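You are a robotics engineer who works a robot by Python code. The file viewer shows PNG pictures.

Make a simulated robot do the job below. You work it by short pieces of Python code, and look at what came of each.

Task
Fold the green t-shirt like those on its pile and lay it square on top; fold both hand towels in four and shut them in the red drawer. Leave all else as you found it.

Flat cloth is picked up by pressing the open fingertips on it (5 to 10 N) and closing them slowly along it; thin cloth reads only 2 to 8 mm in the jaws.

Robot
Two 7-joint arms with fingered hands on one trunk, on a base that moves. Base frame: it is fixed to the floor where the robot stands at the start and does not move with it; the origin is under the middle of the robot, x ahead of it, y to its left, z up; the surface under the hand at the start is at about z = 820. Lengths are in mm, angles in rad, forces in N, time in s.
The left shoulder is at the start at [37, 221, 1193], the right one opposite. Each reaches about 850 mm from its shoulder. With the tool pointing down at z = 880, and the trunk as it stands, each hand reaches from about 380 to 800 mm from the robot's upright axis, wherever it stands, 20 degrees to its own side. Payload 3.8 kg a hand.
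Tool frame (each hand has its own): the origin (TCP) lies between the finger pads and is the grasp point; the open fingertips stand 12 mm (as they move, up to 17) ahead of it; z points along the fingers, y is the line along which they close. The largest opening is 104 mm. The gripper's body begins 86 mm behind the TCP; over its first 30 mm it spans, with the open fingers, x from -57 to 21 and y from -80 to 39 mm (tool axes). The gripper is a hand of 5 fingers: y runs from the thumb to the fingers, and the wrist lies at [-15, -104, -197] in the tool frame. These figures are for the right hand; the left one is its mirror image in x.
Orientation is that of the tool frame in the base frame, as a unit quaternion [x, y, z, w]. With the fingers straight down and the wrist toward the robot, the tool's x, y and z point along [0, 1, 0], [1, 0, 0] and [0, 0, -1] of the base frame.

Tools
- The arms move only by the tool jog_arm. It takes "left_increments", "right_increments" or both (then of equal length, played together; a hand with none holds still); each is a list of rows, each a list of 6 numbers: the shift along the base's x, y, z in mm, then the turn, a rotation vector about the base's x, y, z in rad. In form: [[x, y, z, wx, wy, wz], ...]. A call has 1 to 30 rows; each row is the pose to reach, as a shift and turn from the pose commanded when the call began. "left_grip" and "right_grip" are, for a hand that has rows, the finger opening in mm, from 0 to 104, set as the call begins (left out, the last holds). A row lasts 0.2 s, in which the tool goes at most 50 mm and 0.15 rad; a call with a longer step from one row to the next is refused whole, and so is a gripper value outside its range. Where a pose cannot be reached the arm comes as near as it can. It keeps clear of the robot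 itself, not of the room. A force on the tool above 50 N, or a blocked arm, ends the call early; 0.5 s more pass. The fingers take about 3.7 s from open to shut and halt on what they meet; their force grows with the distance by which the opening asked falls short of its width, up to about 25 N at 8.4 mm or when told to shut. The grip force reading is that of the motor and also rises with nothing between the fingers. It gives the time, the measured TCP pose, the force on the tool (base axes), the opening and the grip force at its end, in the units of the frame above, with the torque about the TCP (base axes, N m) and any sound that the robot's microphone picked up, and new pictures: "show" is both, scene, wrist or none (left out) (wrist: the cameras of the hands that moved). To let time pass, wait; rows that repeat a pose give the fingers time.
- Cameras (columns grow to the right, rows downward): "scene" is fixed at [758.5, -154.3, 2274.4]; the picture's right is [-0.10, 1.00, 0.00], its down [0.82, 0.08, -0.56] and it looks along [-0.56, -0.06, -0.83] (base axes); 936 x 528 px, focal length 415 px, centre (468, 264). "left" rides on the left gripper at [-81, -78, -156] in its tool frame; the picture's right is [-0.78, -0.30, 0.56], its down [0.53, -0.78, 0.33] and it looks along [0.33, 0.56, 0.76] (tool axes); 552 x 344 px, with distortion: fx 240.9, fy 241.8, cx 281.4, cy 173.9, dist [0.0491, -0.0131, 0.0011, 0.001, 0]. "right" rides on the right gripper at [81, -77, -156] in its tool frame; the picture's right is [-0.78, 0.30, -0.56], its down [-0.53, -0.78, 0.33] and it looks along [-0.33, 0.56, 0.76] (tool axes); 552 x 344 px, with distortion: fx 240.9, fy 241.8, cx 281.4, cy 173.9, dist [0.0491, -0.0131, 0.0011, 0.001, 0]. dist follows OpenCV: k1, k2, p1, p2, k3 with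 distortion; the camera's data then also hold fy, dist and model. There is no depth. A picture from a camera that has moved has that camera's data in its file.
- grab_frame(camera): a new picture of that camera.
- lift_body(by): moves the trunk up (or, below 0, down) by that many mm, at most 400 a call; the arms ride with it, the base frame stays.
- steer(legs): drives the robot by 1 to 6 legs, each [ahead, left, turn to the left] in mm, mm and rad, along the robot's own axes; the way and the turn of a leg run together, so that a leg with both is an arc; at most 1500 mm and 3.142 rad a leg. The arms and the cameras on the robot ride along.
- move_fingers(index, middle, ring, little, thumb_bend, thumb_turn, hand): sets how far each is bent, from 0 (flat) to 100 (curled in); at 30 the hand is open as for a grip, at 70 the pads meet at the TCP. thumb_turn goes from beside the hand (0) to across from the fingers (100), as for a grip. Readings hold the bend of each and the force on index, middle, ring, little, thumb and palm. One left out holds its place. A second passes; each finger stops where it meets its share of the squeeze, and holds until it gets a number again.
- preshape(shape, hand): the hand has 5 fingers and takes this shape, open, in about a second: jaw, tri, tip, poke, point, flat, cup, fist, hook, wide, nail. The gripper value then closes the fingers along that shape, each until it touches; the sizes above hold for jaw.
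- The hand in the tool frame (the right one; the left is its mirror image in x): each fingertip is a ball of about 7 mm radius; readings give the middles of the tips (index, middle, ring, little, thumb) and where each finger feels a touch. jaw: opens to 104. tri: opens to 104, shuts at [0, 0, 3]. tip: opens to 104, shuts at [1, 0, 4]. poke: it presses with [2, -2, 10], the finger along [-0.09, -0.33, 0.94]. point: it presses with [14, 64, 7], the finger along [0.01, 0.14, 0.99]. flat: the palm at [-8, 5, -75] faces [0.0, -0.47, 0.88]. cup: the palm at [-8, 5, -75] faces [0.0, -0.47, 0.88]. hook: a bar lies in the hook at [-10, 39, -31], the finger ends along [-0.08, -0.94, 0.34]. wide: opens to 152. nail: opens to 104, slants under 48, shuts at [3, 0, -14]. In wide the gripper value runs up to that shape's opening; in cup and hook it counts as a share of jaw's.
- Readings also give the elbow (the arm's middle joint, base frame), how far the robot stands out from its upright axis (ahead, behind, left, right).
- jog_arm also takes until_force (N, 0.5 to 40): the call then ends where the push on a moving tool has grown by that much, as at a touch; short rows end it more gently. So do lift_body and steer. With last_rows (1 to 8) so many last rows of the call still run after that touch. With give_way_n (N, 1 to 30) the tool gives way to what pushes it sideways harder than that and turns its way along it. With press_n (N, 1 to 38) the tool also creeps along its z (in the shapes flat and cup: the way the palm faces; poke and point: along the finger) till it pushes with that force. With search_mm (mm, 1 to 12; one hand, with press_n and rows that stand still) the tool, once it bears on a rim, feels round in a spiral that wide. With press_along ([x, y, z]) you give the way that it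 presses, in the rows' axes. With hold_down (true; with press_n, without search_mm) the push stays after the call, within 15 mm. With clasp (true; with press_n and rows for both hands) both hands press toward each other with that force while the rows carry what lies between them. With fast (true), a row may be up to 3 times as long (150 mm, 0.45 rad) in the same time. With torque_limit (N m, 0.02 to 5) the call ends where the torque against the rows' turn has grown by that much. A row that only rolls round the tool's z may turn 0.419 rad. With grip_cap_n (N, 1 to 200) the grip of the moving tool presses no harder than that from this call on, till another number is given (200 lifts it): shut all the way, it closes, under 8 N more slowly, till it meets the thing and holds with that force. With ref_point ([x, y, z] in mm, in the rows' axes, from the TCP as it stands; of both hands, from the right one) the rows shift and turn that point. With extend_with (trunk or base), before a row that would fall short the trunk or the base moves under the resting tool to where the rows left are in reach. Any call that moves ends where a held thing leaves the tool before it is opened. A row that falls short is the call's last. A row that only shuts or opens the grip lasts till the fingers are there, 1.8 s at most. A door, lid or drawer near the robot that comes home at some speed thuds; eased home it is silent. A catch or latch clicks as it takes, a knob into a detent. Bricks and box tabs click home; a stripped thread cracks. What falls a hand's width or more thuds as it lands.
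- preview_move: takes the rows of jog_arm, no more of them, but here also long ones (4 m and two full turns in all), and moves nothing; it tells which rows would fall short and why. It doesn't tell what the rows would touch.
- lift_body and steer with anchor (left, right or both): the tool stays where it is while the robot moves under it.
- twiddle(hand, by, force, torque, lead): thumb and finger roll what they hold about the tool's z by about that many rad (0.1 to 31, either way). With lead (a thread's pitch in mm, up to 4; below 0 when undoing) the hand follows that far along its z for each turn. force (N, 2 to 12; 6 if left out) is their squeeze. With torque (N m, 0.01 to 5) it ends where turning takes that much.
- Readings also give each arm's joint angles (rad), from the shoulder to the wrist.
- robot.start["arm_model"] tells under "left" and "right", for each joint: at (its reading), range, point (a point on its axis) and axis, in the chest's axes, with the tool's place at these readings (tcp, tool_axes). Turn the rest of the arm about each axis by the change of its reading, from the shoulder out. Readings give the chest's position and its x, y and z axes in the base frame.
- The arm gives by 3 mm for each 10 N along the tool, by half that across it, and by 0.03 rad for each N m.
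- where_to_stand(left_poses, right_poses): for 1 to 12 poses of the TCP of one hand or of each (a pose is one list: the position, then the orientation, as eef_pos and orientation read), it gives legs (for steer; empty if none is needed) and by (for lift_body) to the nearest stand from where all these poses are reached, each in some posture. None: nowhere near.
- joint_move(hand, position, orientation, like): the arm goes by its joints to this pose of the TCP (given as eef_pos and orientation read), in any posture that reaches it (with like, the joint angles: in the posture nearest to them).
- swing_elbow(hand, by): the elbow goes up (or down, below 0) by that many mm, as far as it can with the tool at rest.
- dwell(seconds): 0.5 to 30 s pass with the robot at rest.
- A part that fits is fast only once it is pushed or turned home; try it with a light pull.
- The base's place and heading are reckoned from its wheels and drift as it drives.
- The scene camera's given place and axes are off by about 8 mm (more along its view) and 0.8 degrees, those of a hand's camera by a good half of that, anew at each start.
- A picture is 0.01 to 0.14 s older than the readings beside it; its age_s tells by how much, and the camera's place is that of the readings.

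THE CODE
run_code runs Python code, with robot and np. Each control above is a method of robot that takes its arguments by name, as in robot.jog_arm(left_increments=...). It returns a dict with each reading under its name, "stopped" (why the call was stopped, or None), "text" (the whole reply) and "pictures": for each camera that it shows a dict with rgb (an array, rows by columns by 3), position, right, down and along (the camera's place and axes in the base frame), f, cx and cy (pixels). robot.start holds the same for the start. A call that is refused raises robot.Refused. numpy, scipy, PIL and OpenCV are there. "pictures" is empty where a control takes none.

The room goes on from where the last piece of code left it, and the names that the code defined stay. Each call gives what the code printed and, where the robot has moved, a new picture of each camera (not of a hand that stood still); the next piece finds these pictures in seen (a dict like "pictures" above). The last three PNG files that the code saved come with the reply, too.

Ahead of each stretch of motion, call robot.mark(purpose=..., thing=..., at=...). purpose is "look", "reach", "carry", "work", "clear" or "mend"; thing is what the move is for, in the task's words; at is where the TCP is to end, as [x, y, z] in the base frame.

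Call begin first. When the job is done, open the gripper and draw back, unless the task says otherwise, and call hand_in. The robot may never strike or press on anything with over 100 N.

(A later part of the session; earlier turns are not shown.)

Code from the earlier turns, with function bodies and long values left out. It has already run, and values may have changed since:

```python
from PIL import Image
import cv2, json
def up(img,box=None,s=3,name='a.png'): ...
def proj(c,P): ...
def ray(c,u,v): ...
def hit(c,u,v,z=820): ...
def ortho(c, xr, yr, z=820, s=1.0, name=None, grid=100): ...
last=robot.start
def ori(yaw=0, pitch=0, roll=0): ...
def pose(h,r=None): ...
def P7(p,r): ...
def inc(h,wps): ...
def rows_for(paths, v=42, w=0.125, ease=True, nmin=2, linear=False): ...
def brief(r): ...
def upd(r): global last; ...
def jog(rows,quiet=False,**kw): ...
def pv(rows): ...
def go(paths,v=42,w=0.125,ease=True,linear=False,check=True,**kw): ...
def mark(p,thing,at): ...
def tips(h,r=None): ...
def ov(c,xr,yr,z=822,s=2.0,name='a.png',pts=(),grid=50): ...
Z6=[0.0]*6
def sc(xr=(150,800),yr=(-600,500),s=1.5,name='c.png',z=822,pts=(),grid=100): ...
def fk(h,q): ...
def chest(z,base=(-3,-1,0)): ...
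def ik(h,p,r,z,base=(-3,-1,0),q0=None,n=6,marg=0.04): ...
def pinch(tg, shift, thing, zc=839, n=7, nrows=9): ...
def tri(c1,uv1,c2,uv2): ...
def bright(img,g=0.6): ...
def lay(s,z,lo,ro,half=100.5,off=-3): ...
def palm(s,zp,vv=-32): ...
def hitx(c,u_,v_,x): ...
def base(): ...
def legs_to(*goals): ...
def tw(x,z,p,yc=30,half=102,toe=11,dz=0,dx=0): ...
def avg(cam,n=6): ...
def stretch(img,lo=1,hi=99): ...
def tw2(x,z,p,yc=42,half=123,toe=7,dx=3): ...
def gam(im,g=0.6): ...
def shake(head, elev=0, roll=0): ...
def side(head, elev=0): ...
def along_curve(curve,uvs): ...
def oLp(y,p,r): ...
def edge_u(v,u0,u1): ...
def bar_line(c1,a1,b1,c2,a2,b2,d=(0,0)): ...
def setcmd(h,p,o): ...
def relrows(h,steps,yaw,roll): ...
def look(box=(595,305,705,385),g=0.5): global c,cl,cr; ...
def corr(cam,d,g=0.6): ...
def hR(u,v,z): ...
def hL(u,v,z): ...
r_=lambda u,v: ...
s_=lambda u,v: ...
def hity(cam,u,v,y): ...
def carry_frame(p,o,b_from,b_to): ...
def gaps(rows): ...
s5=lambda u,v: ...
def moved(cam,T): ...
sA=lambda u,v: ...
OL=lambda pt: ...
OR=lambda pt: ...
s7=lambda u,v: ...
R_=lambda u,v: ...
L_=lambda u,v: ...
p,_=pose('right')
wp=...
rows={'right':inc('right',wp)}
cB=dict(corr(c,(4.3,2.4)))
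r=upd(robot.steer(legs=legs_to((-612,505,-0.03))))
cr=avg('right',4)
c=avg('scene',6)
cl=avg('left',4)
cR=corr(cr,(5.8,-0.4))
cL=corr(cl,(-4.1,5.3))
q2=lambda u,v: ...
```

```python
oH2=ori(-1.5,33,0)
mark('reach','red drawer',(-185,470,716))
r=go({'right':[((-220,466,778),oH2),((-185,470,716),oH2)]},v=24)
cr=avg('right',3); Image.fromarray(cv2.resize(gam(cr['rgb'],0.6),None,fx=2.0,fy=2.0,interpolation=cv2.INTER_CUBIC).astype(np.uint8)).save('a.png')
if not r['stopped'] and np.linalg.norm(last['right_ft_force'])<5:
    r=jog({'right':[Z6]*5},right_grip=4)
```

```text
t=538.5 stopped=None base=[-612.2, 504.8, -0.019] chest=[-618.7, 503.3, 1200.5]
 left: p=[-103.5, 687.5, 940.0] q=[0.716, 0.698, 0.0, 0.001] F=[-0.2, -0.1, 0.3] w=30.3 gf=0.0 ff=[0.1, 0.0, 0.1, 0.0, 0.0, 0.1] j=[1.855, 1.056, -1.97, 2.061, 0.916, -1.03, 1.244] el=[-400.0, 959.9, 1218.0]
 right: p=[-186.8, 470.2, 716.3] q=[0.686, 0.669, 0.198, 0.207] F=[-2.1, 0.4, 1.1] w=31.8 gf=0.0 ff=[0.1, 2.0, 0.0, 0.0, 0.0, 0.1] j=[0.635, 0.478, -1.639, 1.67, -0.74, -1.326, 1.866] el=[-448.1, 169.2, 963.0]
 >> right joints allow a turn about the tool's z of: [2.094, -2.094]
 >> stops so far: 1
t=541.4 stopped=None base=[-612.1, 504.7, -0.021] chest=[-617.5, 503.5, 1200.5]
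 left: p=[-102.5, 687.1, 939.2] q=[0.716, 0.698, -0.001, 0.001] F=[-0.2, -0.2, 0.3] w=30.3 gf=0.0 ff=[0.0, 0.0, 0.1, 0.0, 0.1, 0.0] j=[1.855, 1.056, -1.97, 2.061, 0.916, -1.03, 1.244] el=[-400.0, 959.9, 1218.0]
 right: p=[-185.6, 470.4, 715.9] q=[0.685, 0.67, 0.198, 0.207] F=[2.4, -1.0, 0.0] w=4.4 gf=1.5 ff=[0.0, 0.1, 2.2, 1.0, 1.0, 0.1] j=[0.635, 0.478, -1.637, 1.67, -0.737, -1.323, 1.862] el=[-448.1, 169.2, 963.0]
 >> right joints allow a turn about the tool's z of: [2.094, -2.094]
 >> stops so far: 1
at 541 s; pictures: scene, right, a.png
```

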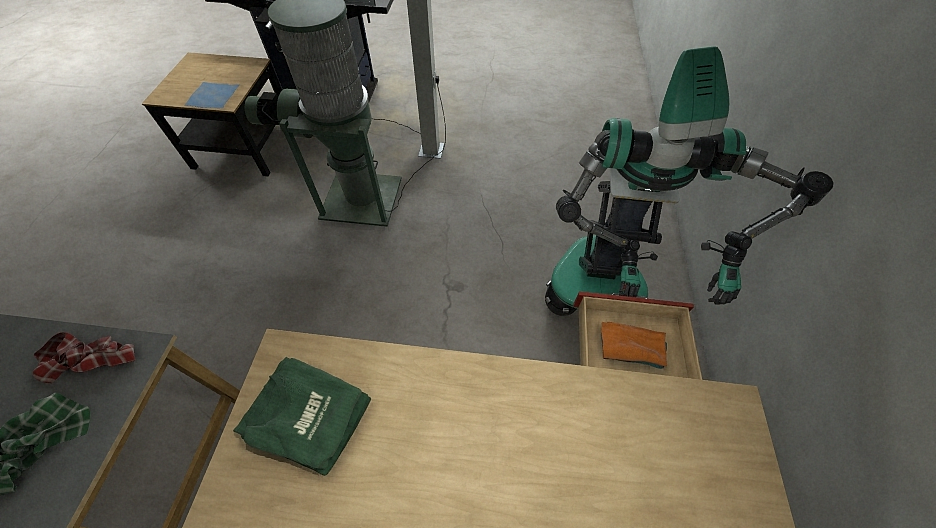

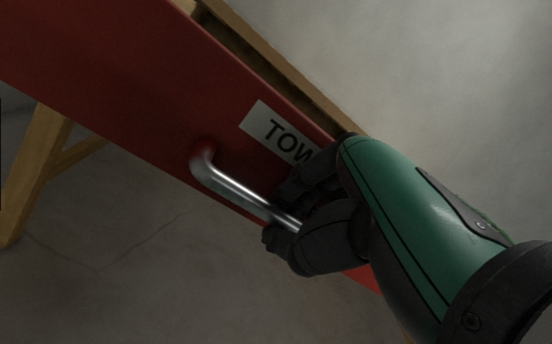

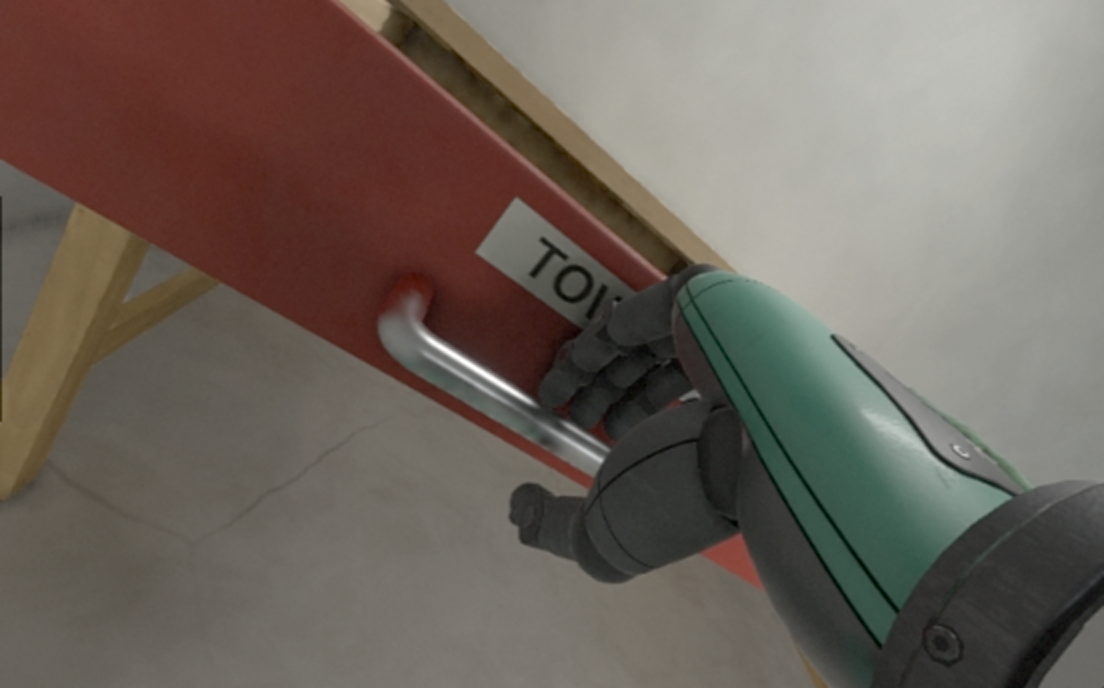

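```python
mark('work','red drawer',(137,462,716))
r=upd(robot.steer(legs=[[112,-0.5,0]],until_force=32)); brief(r)
c=avg('scene',4); up(gam(c['rgb'],0.6),(560,270,720,390),7,'b.png')
```

```text
t=543.8 stopped=stopped in leg 1: the held thing left the tool; the commanded pose is now the measured one base=[-601.2, 501.0, -0.026] chest=[-605.1, 503.0, 1200.6]
 left: p=[-89.6, 687.1, 939.6] q=[0.716, 0.698, 0.0, 0.001] F=[-0.3, -0.2, 0.2] w=30.3 gf=0.0 ff=[0.0, 0.1, 0.1, 0.1, 0.0, 0.0] j=[1.855, 1.056, -1.97, 2.061, 0.916, -1.03, 1.244] el=[-385.9, 959.0, 1217.9]
 right: p=[-178.6, 471.6, 712.7] q=[0.685, 0.671, 0.198, 0.205] F=[-3.4, -0.2, -2.3] w=4.4 gf=0.0 ff=[0.0, 0.0, 0.0, 0.0, 4.6, 0.0] j=[0.625, 0.476, -1.644, 1.669, -0.749, -1.328, 1.869] el=[-437.0, 170.0, 961.0]
 >> stops so far: 1
 >> stopped in leg 1: the held thing left the tool; the commanded pose is now the measured one
at 544 s; pictures: scene, right, left, b.png
```

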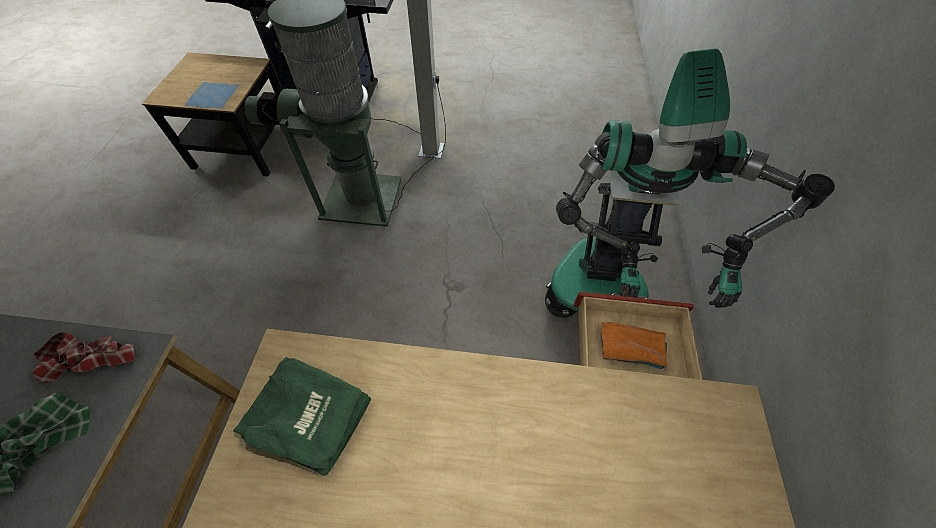

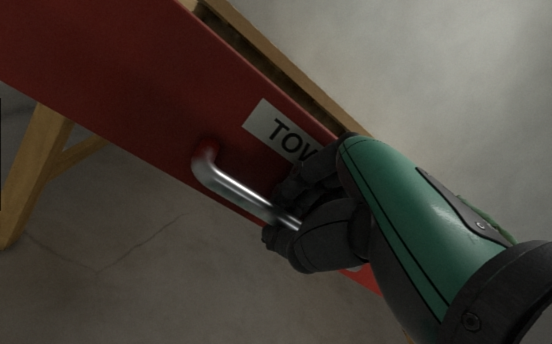

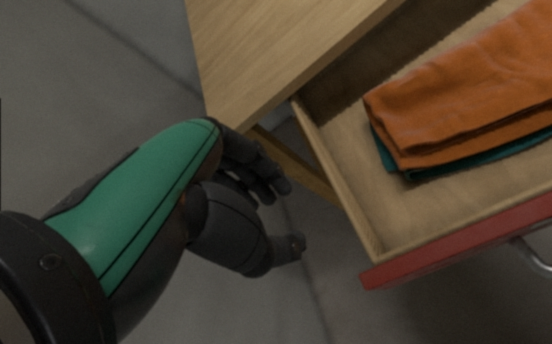

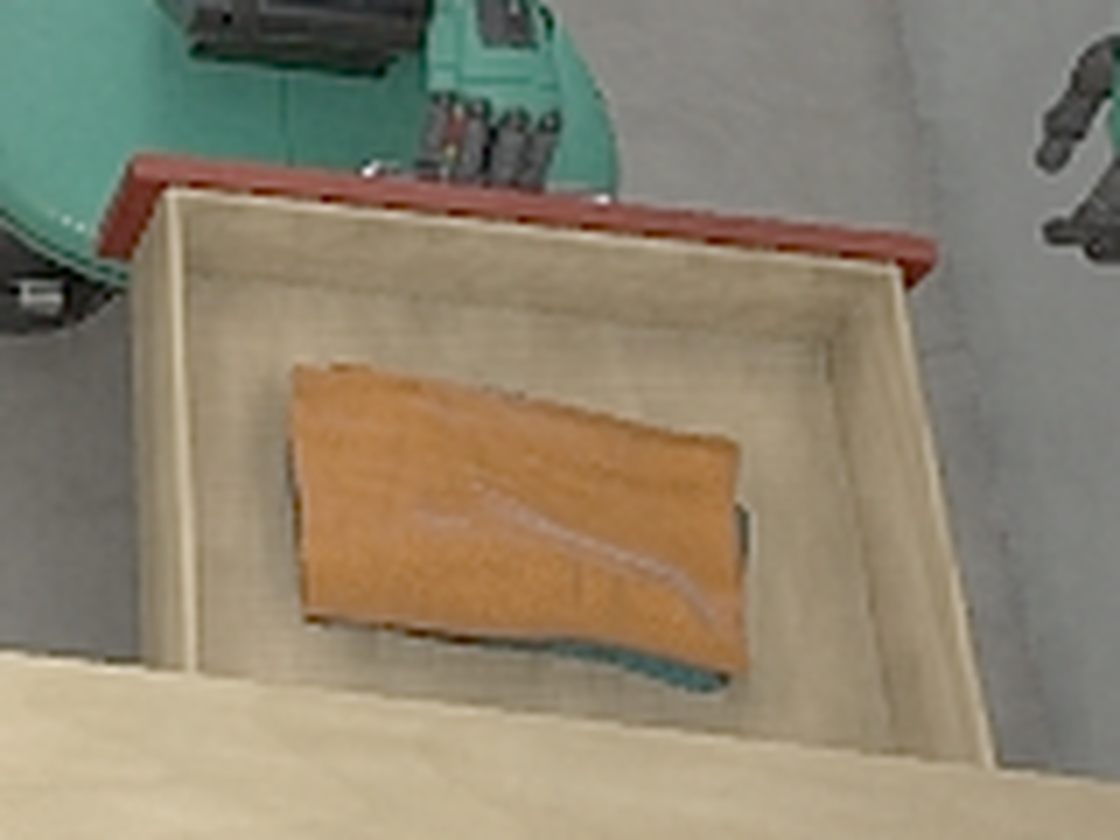

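```python
r=jog({'right':[[0,0,1,0,0,0],[0,0,2,0,0,0],[0,0,2,0,0,0]]},right_grip=0)
r=upd(robot.steer(legs=[[102,0,0]],until_force=32)); brief(r)
c=avg('scene',4); up(gam(c['rgb'],0.6),(560,270,720,390),7,'b.png')
```

```text
t=544.8 stopped=None base=[-601.2, 501.1, -0.026] chest=[-604.8, 503.2, 1200.4]
 left: p=[-89.5, 687.2, 939.4] q=[0.716, 0.698, -0.001, 0.001] F=[-0.2, -0.2, 0.1] w=30.3 gf=0.0 ff=[0.1, 0.0, 0.0, 0.1, 0.0, 0.0] j=[1.855, 1.056, -1.97, 2.063, 0.918, -1.03, 1.244] el=[-385.9, 959.0, 1217.9]
 right: p=[-180.0, 471.6, 711.7] q=[0.683, 0.673, 0.196, 0.206] F=[-5.1, 0.9, -2.9] w=1.1 gf=24.9 ff=[0.3, 0.1, 0.0, 4.2, 25.9, 0.0] j=[0.625, 0.476, -1.646, 1.67, -0.747, -1.328, 1.866] el=[-437.0, 170.0, 961.0]
 >> right joints allow a turn about the tool's z of: [2.094, -2.094]
 >> stops so far: 1
t=548.6 stopped=None base=[-496.2, 496.7, -0.025] chest=[-500.6, 500.3, 1200.6]
 left: p=[15.0, 684.2, 939.7] q=[0.716, 0.698, 0.0, 0.001] F=[-0.1, 0.1, 0.2] w=30.3 gf=0.0 ff=[0.0, 0.0, 0.0, 0.1, 0.0, 0.1] j=[1.855, 1.056, -1.97, 2.061, 0.918, -1.03, 1.244] el=[-282.1, 956.1, 1218.0]
 right: p=[-79.5, 469.8, 711.1] q=[0.683, 0.674, 0.196, 0.204] F=[-13.8, 1.0, -3.0] w=0.4 gf=25.2 ff=[0.0, 0.0, 0.0, 3.2, 30.8, 0.0] j=[0.62, 0.478, -1.651, 1.676, -0.754, -1.33, 1.868] el=[-334.1, 165.8, 960.0]
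 >> stops so far: 1
at 549 s; pictures: scene, right, left, b.png
```

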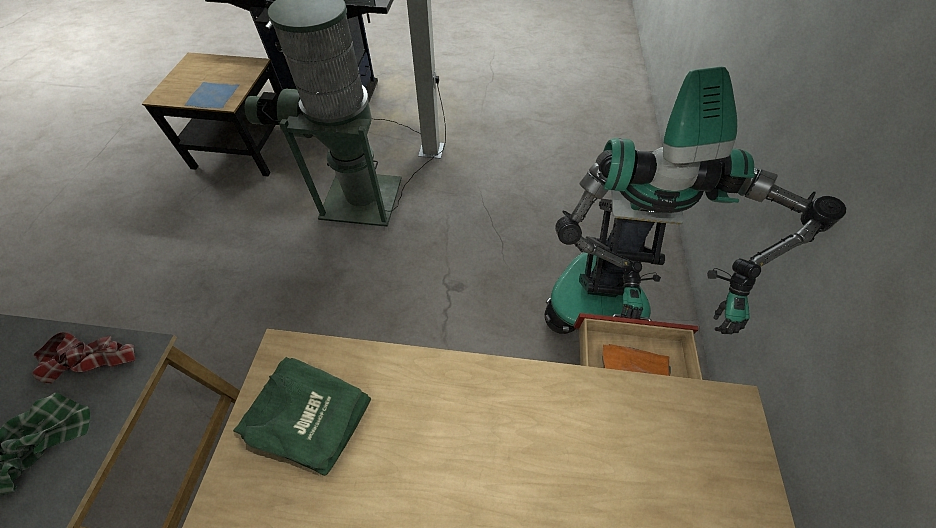

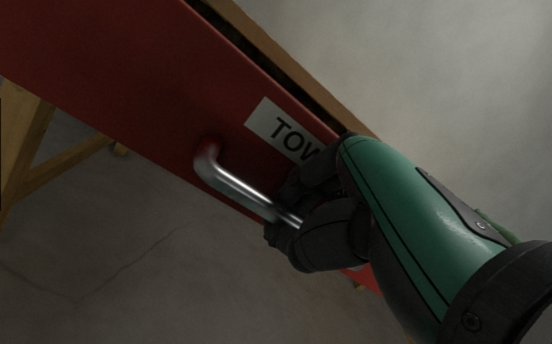

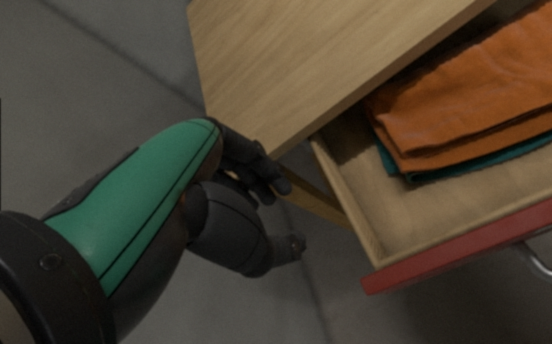

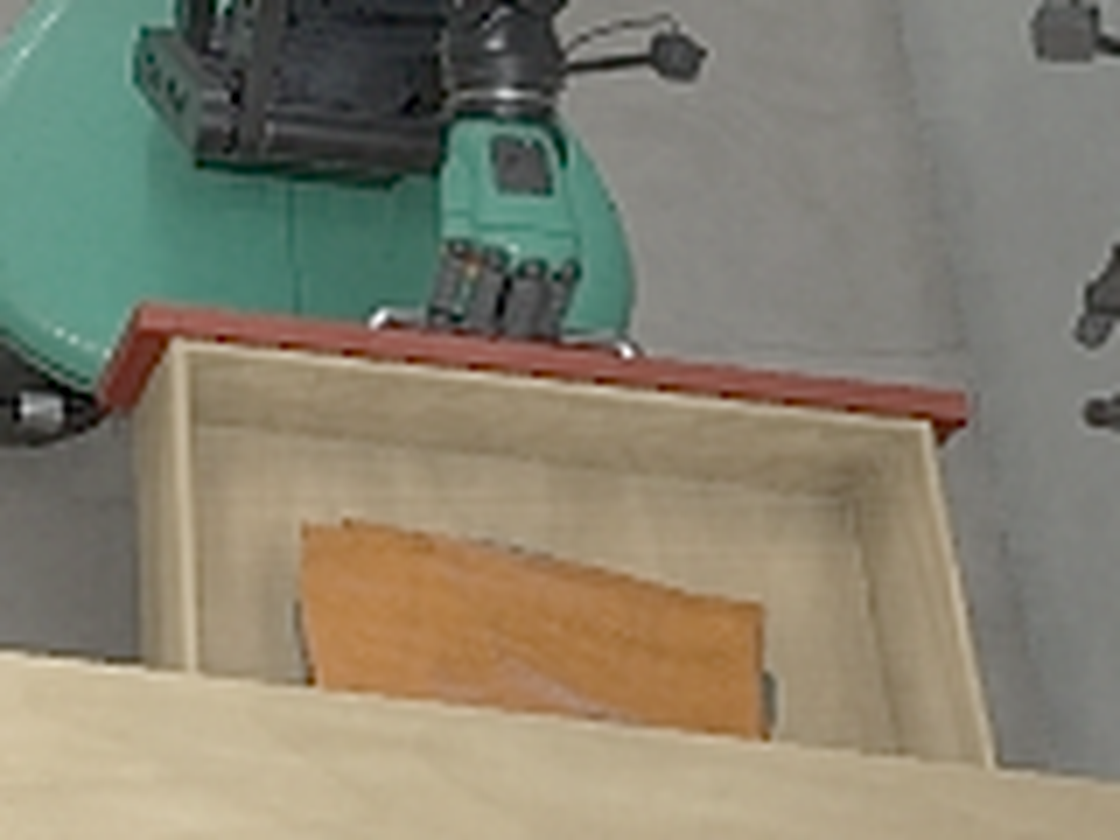

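```python
w_=np.array([0.4,0.75]+[1]*12+[0.8,0.55,0.35]); s_=np.cumsum(w_)/w_.sum()*192
rows={'right':[[float(s),float(-0.025*s),float(2*s/192),0,0,0] for s in s_]}
pv({'right':rows['right']+[[240,-6,2,0,0,0]]})
r=jog(rows)
if not r['stopped'] and abs(last['right_ft_force'][0])<22:
    r=jog({'right':[[4.0*(i+1),-0.1*(i+1),0,0,0,0] for i in range(13)]},until_force=12)
    print(r['text'][-400:])
c=avg('scene',6); up(gam(c['rgb'],0.7),(560,300,720,420),7,'b.png')
```

```text
18 rows: every row is in reach
t=552.5 stopped=None base=[-496.5, 496.7, -0.027] chest=[-501.0, 500.3, 1200.7]
 left: p=[14.7, 684.0, 939.7] q=[0.716, 0.698, 0.0, 0.001] F=[-0.4, 0.1, 0.1] w=30.3 gf=0.0 ff=[0.0, 0.0, 0.1, 0.0, 0.0, 0.0] j=[1.854, 1.056, -1.97, 2.061, 0.916, -1.028, 1.244] el=[-282.1, 956.1, 1218.0]
 right: p=[105.8, 466.2, 707.8] q=[0.681, 0.674, 0.198, 0.207] F=[-13.9, 1.3, -10.7] w=3.3 gf=24.7 ff=[0.1, 2.1, 0.0, 0.1, 16.5, 0.1] j=[0.841, 0.227, -1.531, 1.063, -0.609, -0.904, 1.916] el=[-267.9, 236.2, 985.1]
 >> right joints allow a turn about the tool's z of: [1.222, -2.443]
 >> stops so far: 1
t=553.7 stopped=stopped in row 2 (right hand): the held thing left the tool; the commanded pose is now the measured one base=[-496.2, 496.7, -0.027] chest=[-500.3, 500.1, 1200.8]
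 left: p=[15.3, 683.9, 939.4] q=[0.716, 0.698, -0.001, 0.001] F=[-0.2, -0.1, 0.1] w=30.3 gf=0.0 ff=[0.0, 0.1, 0.0, 0.0, 0.1, 0.1] j=[1.854, 1.056, -1.97, 2.061, 0.916, -1.028, 1.246] el=[-282.1, 956.1, 1218.0]
 right: p=[109.7, 467.1, 704.2] q=[0.68, 0.675, 0.199, 0.207] F=[-3.1, -0.6, -2.2] w=1.1 gf=2.5 ff=[0.0, 0.0, 0.0, 0.0, 3.5, 0.0] j=[0.838, 0.208, -1.527, 1.025, -0.625, -0.885, 1.93] el=[-268.1, 241.0, 983.8]
 >> right joints allow a turn about the tool's z of: [1.047, -2.269]
 >> stops so far: 1
 >> stopped in row 2 (right hand): the held thing left the tool; the commanded pose is now the measured one
1.047, -2.269]
trunk travel left (down, up): [-272.0, 184.0]
robot x, y, heading: [-496.2, 496.7, -0.027]
stands out: [630.0, 350.0, 540.0, 320.0]
chest position: [-500.3, 500.1, 1200.8]
chest axes: [[0.9955, -0.0271, -0.0905], [0.0272, 0.9996, 0.0001], [0.0905, -0.0026, 0.9959]]
stops so far: 1
stopped in row 2 (right hand): the held thing left the tool; the commanded pose is now the measured one
at 554 s; pictures: scene, right, b.png
```

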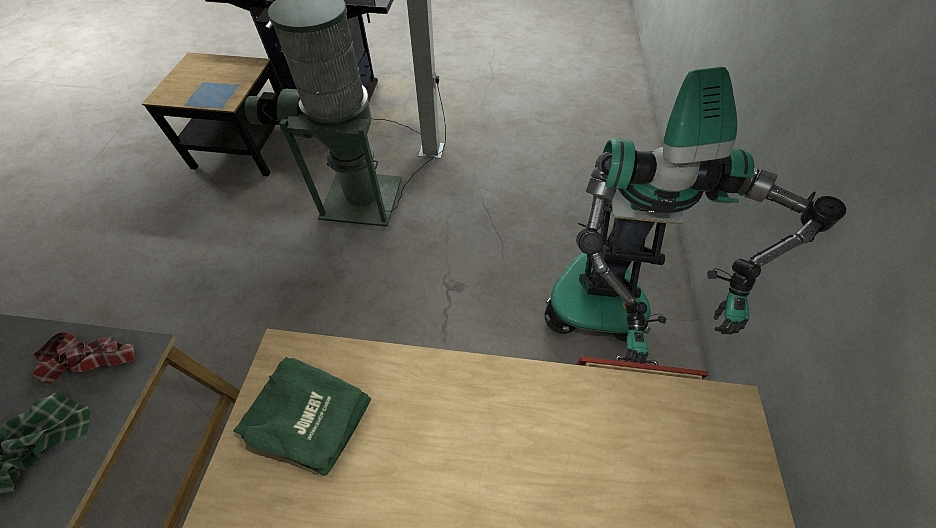

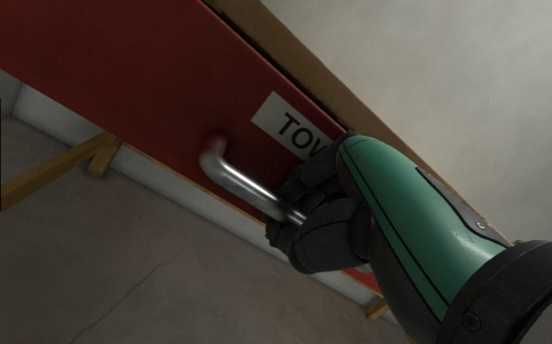

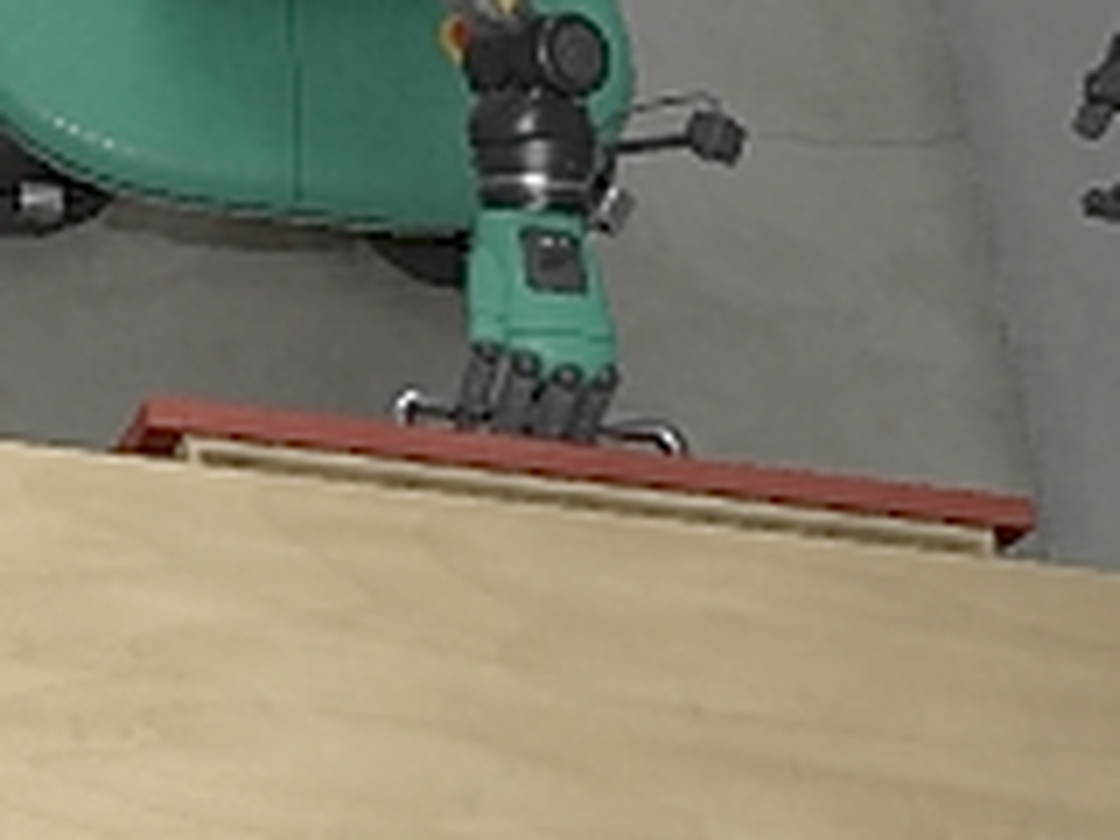

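```python
r=jog({'right':[[4.0*(i+1),-0.1*(i+1),0.3*(i+1),0,0,0] for i in range(16)]},until_force=25)
c=avg('scene',6); up(gam(c['rgb'],0.7),(560,300,720,420),7,'b.png')
```

```text
t=557.0 stopped=stopped in row 14 (right hand): the force on the tool changed by as much as was asked; the commanded pose now lies on the row's line, as far along as the tool got base=[-496.0, 496.7, -0.025] chest=[-500.3, 500.2, 1200.8]
 left: p=[15.4, 684.0, 939.3] q=[0.716, 0.698, -0.001, 0.001] F=[-0.3, -0.4, 0.4] w=30.3 gf=0.1 ff=[0.0, 0.1, 0.0, 0.1, 0.0, 0.0] j=[1.854, 1.056, -1.97, 2.061, 0.916, -1.028, 1.244] el=[-280.9, 956.1, 1218.0]
 right: p=[149.2, 468.7, 699.7] q=[0.678, 0.674, 0.204, 0.211] F=[-5.0, 0.9, 0.4] w=0.0 gf=24.9 ff=[0.0, 1.8, 0.0, 0.6, 7.1, 0.1] j=[0.876, 0.065, -1.504, 0.728, -0.695, -0.744, 2.028] el=[-257.0, 283.0, 991.0]
 >> right joints allow a turn about the tool's z of: [0.524, -1.571]
 >> heard: thud
 >> stops so far: 1
 >> stopped in row 14 (right hand): the force on the tool changed by as much as was asked; the commanded pose now lies on the row's line, as far along as the tool got
at 557 s; pictures: scene, right, b.png
```

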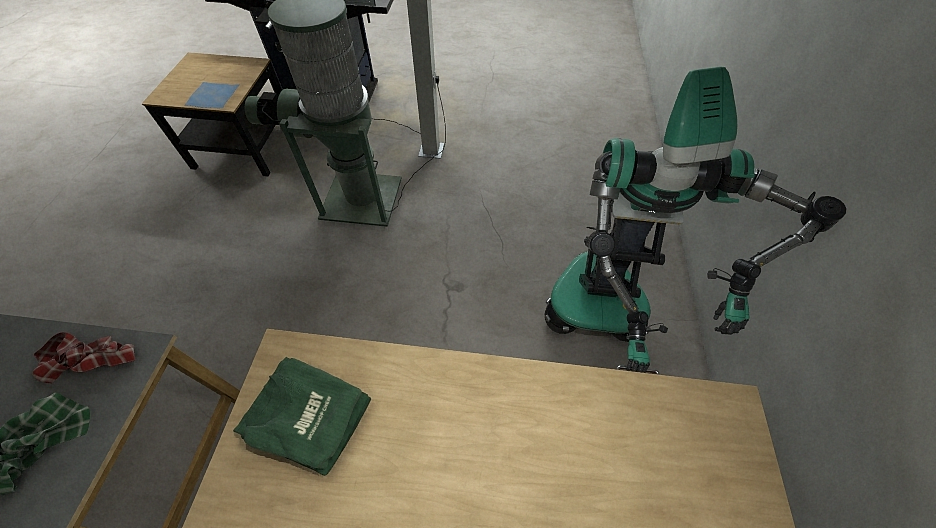

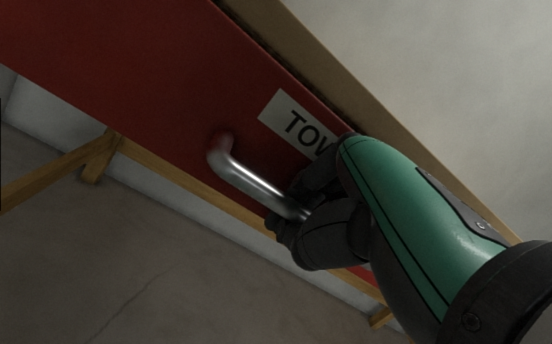

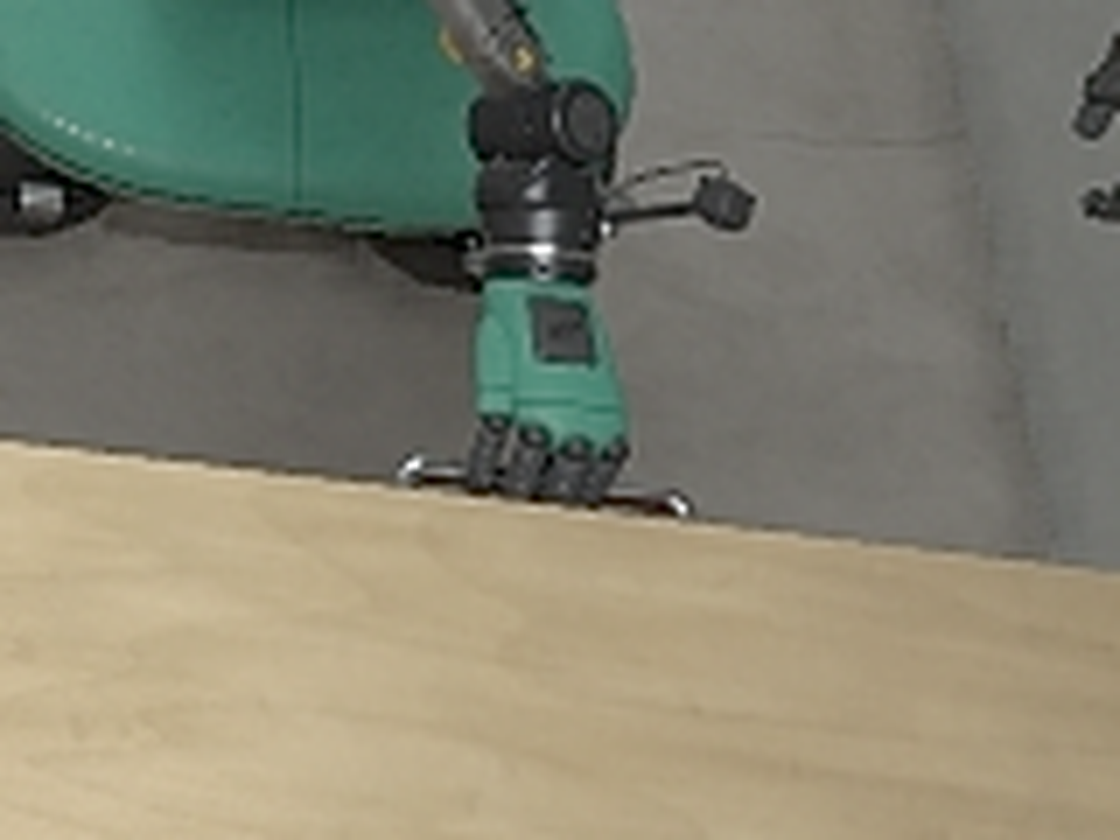

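```python
c=avg('scene',12)
s0=robot.start['pictures']['scene']['rgb']
box=(605,355,675,385)
a=[cv2.resize(gam(np.array(im),0.7).astype(np.uint8)[box[1]:box[3],box[0]:box[2]],None,fx=14,fy=14,interpolation=cv2.INTER_CUBIC) for im in (s0,c['rgb'])]
Image.fromarray(np.vstack(a)).save('a.png')
cr=avg('right',4); cR=corr(cr,(5.8,-0.4))
print(hit(cR,245,183,722).round(),hit(cR,222,140,722).round())
Image.fromarray(cv2.resize(gam(cr['rgb'],0.5),None,fx=2.0,fy=2.0,interpolation=cv2.INTER_CUBIC).astype(np.uint8)).save('b.png')
print(tips('right'))
```

```text
[131. 512. 722.] [171. 535. 722.]
[[149.09287969 471.18985478 698.26502669]
 [154.09459972 456.35458331 699.19643255]
 [150.89209387 441.88464019 699.75741603]
 [143.57899024 427.43930779 711.90858417]
 [148.45831364 464.01562728 700.95162039]]
at 557 s; pictures: a.png, b.png
```

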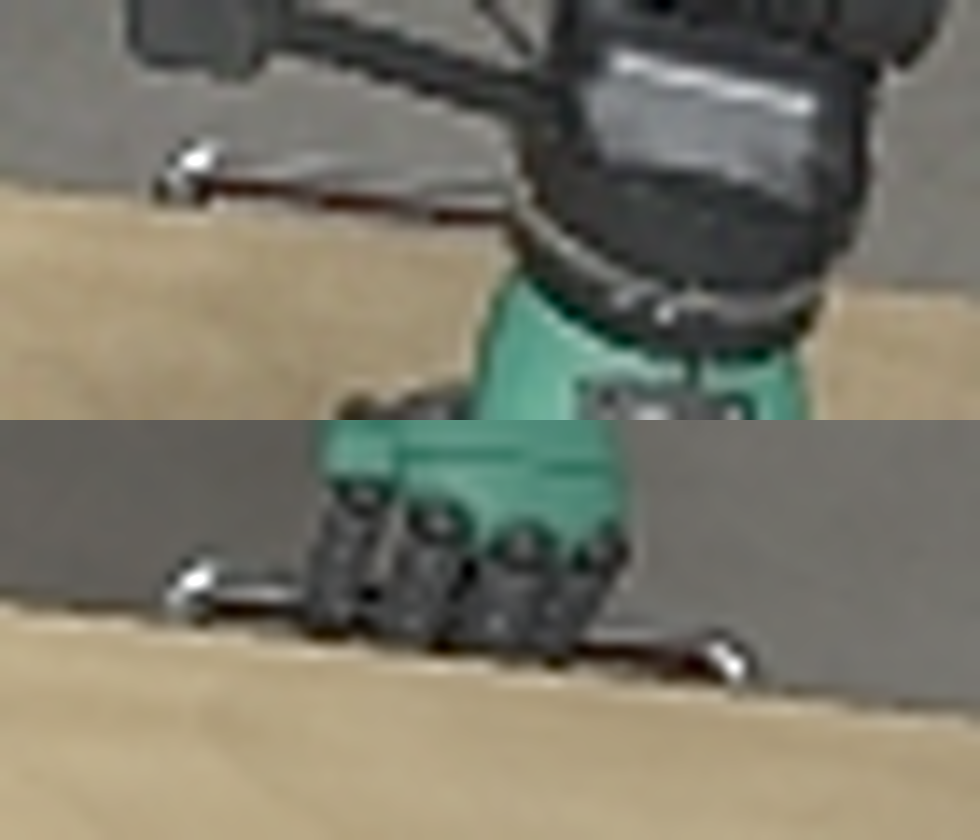

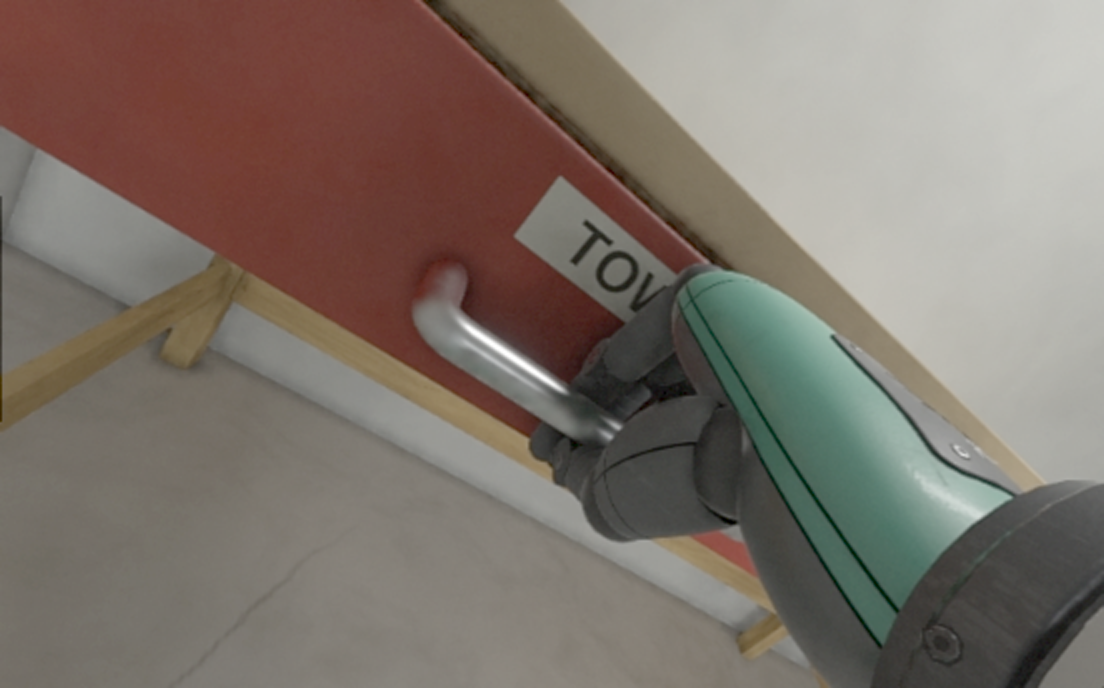

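```python
p,q=pose('right'); back=-q.apply([0,0,1]); yy=q.apply([0,1,0])
ds=[1,2,4,7,10,13,18,28,42,62]
rows={'right':[[*map(float,back*d-yy*min(2.5,d/3)),0,0,0] for d in ds]}
mark('clear','red drawer',p+back*62)
r=jog(rows,right_grip=32)
if not r['stopped']:
    mark('clear','red drawer',(-20,330,910))
    r=go({'right':[((55,430,825),ori(-1,24,0)),((-20,330,910),ori(0,5,0))],
          'left':[((15,684,939),pose('left')[1]),((15,684,939),pose('left')[1])]},v=36,right_grip=70,left_grip=70)
c=avg('scene',12)
a=[cv2.resize(gam(np.array(im),0.7).astype(np.uint8)[box[1]:box[3],box[0]:box[2]],None,fx=14,fy=14,interpolation=cv2.INTER_CUBIC) for im in (s0,c['rgb'])]
Image.fromarray(np.vstack(a)).save('a.png')
Image.fromarray(np.vstack([np.array(s0).astype(np.uint8),c['rgb'].astype(np.uint8)])).save('b.png')
a=[cv2.resize(gam(np.array(im),0.7).astype(np.uint8)[340:490,220:390],None,fx=4,fy=4,interpolation=cv2.INTER_CUBIC) for im in (s0,c['rgb'])]
Image.fromarray(np.hstack(a)).save('c.png')
```

```text
t=559.6 stopped=None base=[-496.4, 496.7, -0.025] chest=[-500.3, 500.4, 1200.5]
 left: p=[15.1, 684.2, 939.2] q=[0.716, 0.698, -0.001, 0.001] F=[-0.1, 0.0, 0.1] w=30.3 gf=0.1 ff=[0.0, 0.0, 0.0, 0.0, 0.1, 0.0] j=[1.855, 1.056, -1.97, 2.061, 0.916, -1.03, 1.244] el=[-282.1, 956.0, 1217.9]
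 right: p=[113.6, 468.3, 751.3] q=[0.679, 0.674, 0.202, 0.209] F=[0.0, 0.1, 0.2] w=33.3 gf=0.1 ff=[0.1, 0.0, 0.0, 0.0, 0.0, 0.1] j=[0.871, 0.293, -1.477, 1.223, -0.531, -0.944, 1.785] el=[-264.1, 216.0, 993.7]
 >> right joints allow a turn about the tool's z of: [1.571, -2.618]
 >> stops so far: 1
t=562.5 stopped=None base=[-496.5, 496.7, -0.025] chest=[-500.6, 500.3, 1201.0]
 left: p=[15.1, 684.0, 939.5] q=[0.716, 0.698, 0.0, 0.001] F=[0.0, -0.3, 0.2] w=69.9 gf=0.1 ff=[0.0, 0.0, 0.0, 0.1, 0.0, 0.0] j=[1.854, 1.056, -1.97, 2.061, 0.916, -1.028, 1.246] el=[-282.1, 956.0, 1217.9]
 right: p=[-19.2, 329.7, 909.9] q=[0.706, 0.707, 0.029, 0.03] F=[-0.3, 0.3, 0.4] w=70.3 gf=0.0 ff=[0.1, 0.1, 0.0, 0.1, 0.0, 0.0] j=[1.054, 1.016, -1.237, 2.168, 0.546, -1.255, 1.173] el=[-321.9, 39.7, 1104.0]
 >> left joints allow a turn about the tool's z of: [3.665, -2.094]
 >> right joints allow a turn about the tool's z of: [1.92, -3.84]
 >> stops so far: 1
at 563 s; pictures: scene, right, left, a.png, b.png, c.png
```

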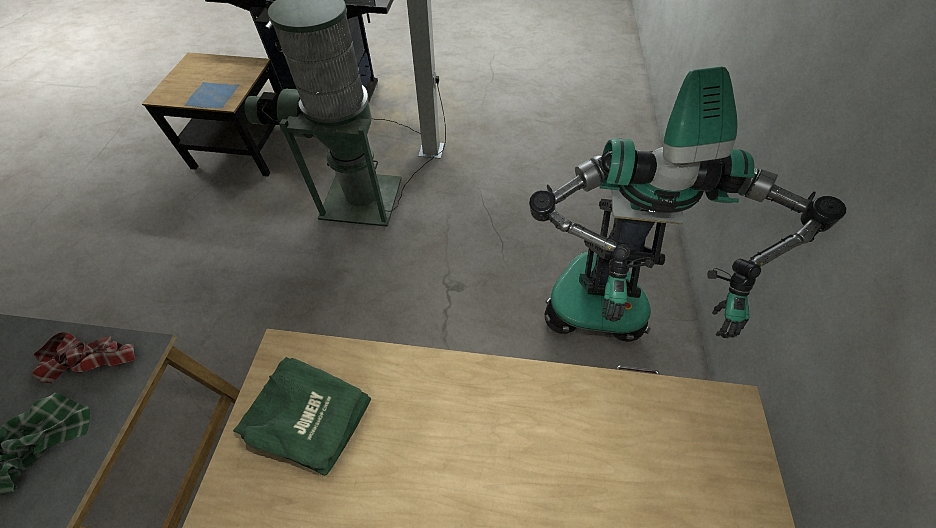

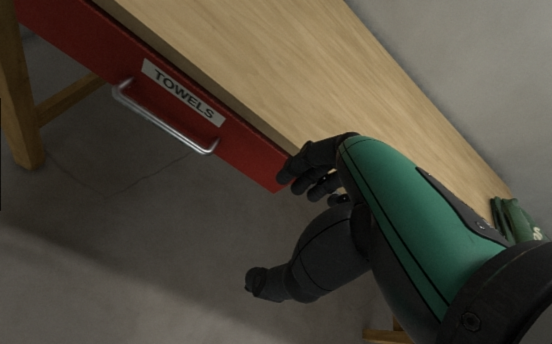

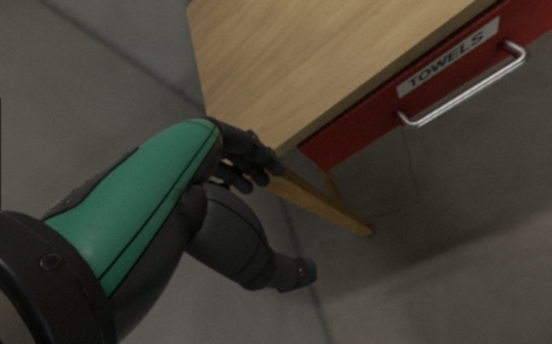

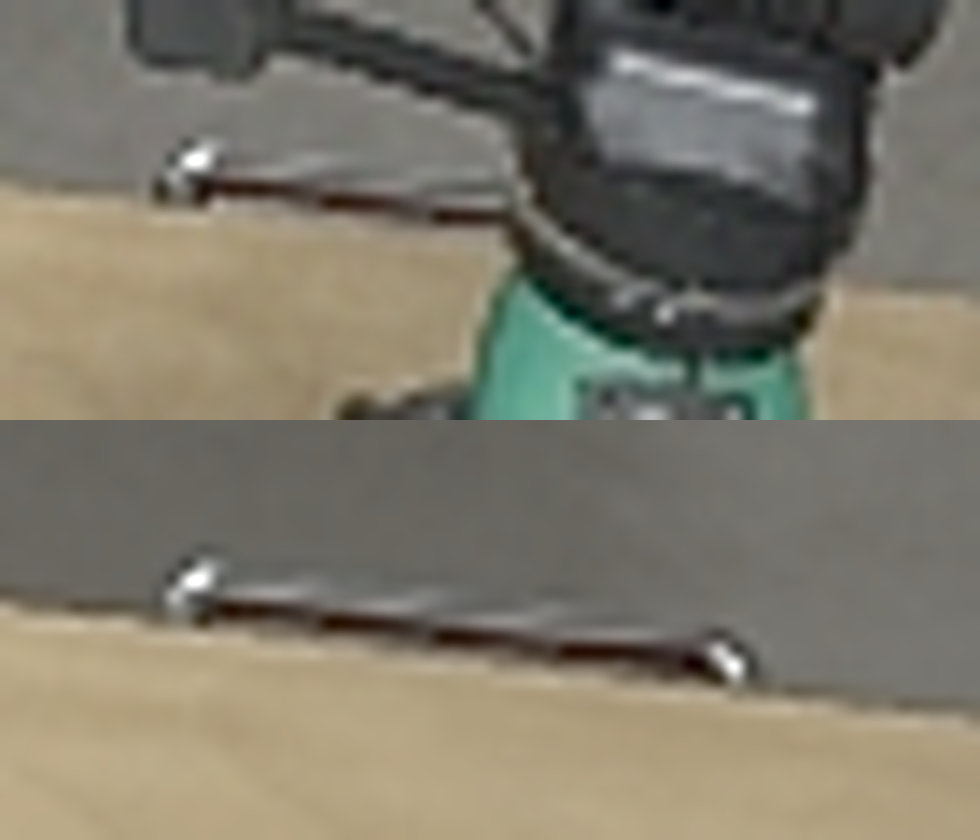

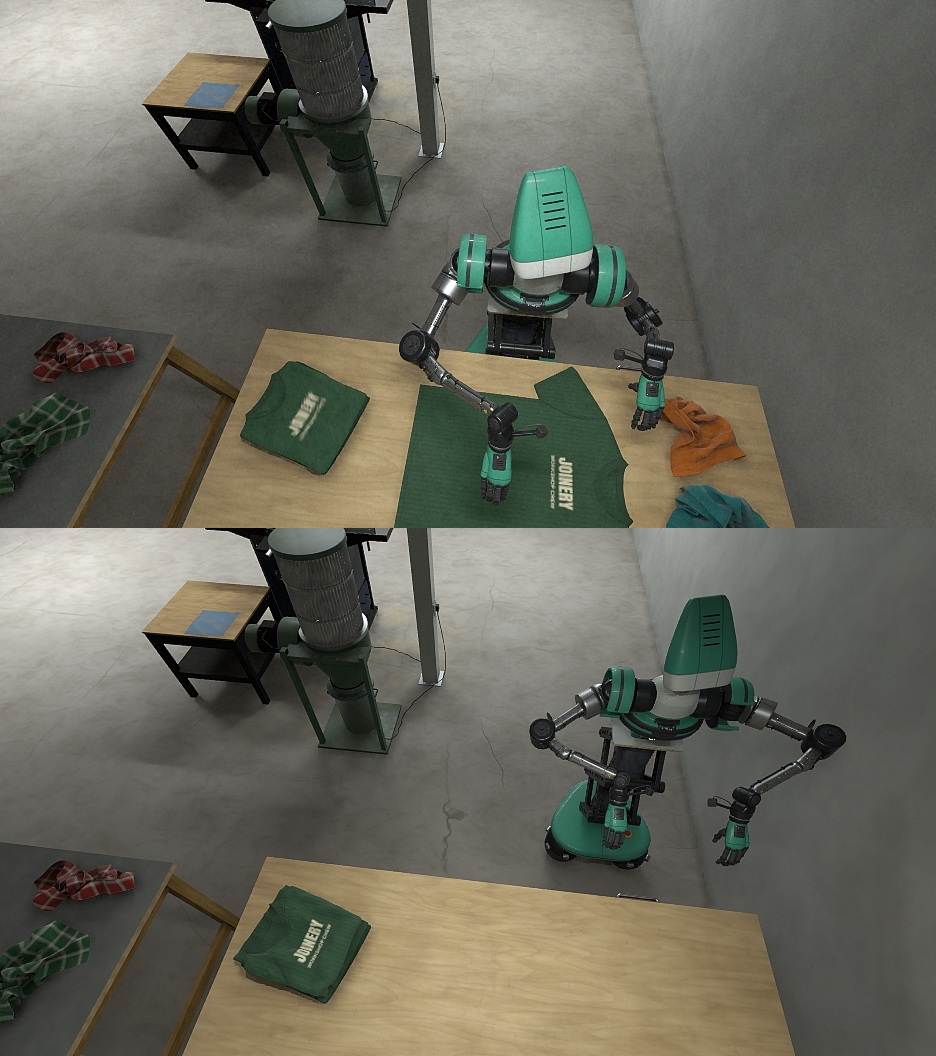

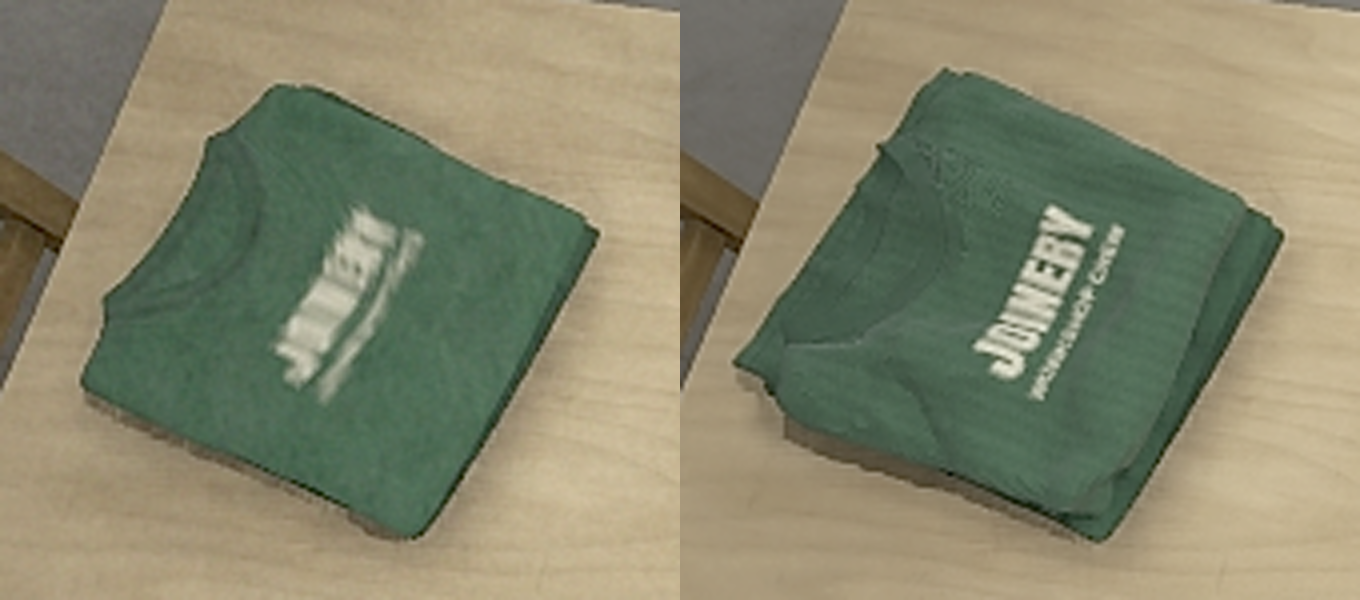

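Request:
hand_in()

```text
Handed in.
```

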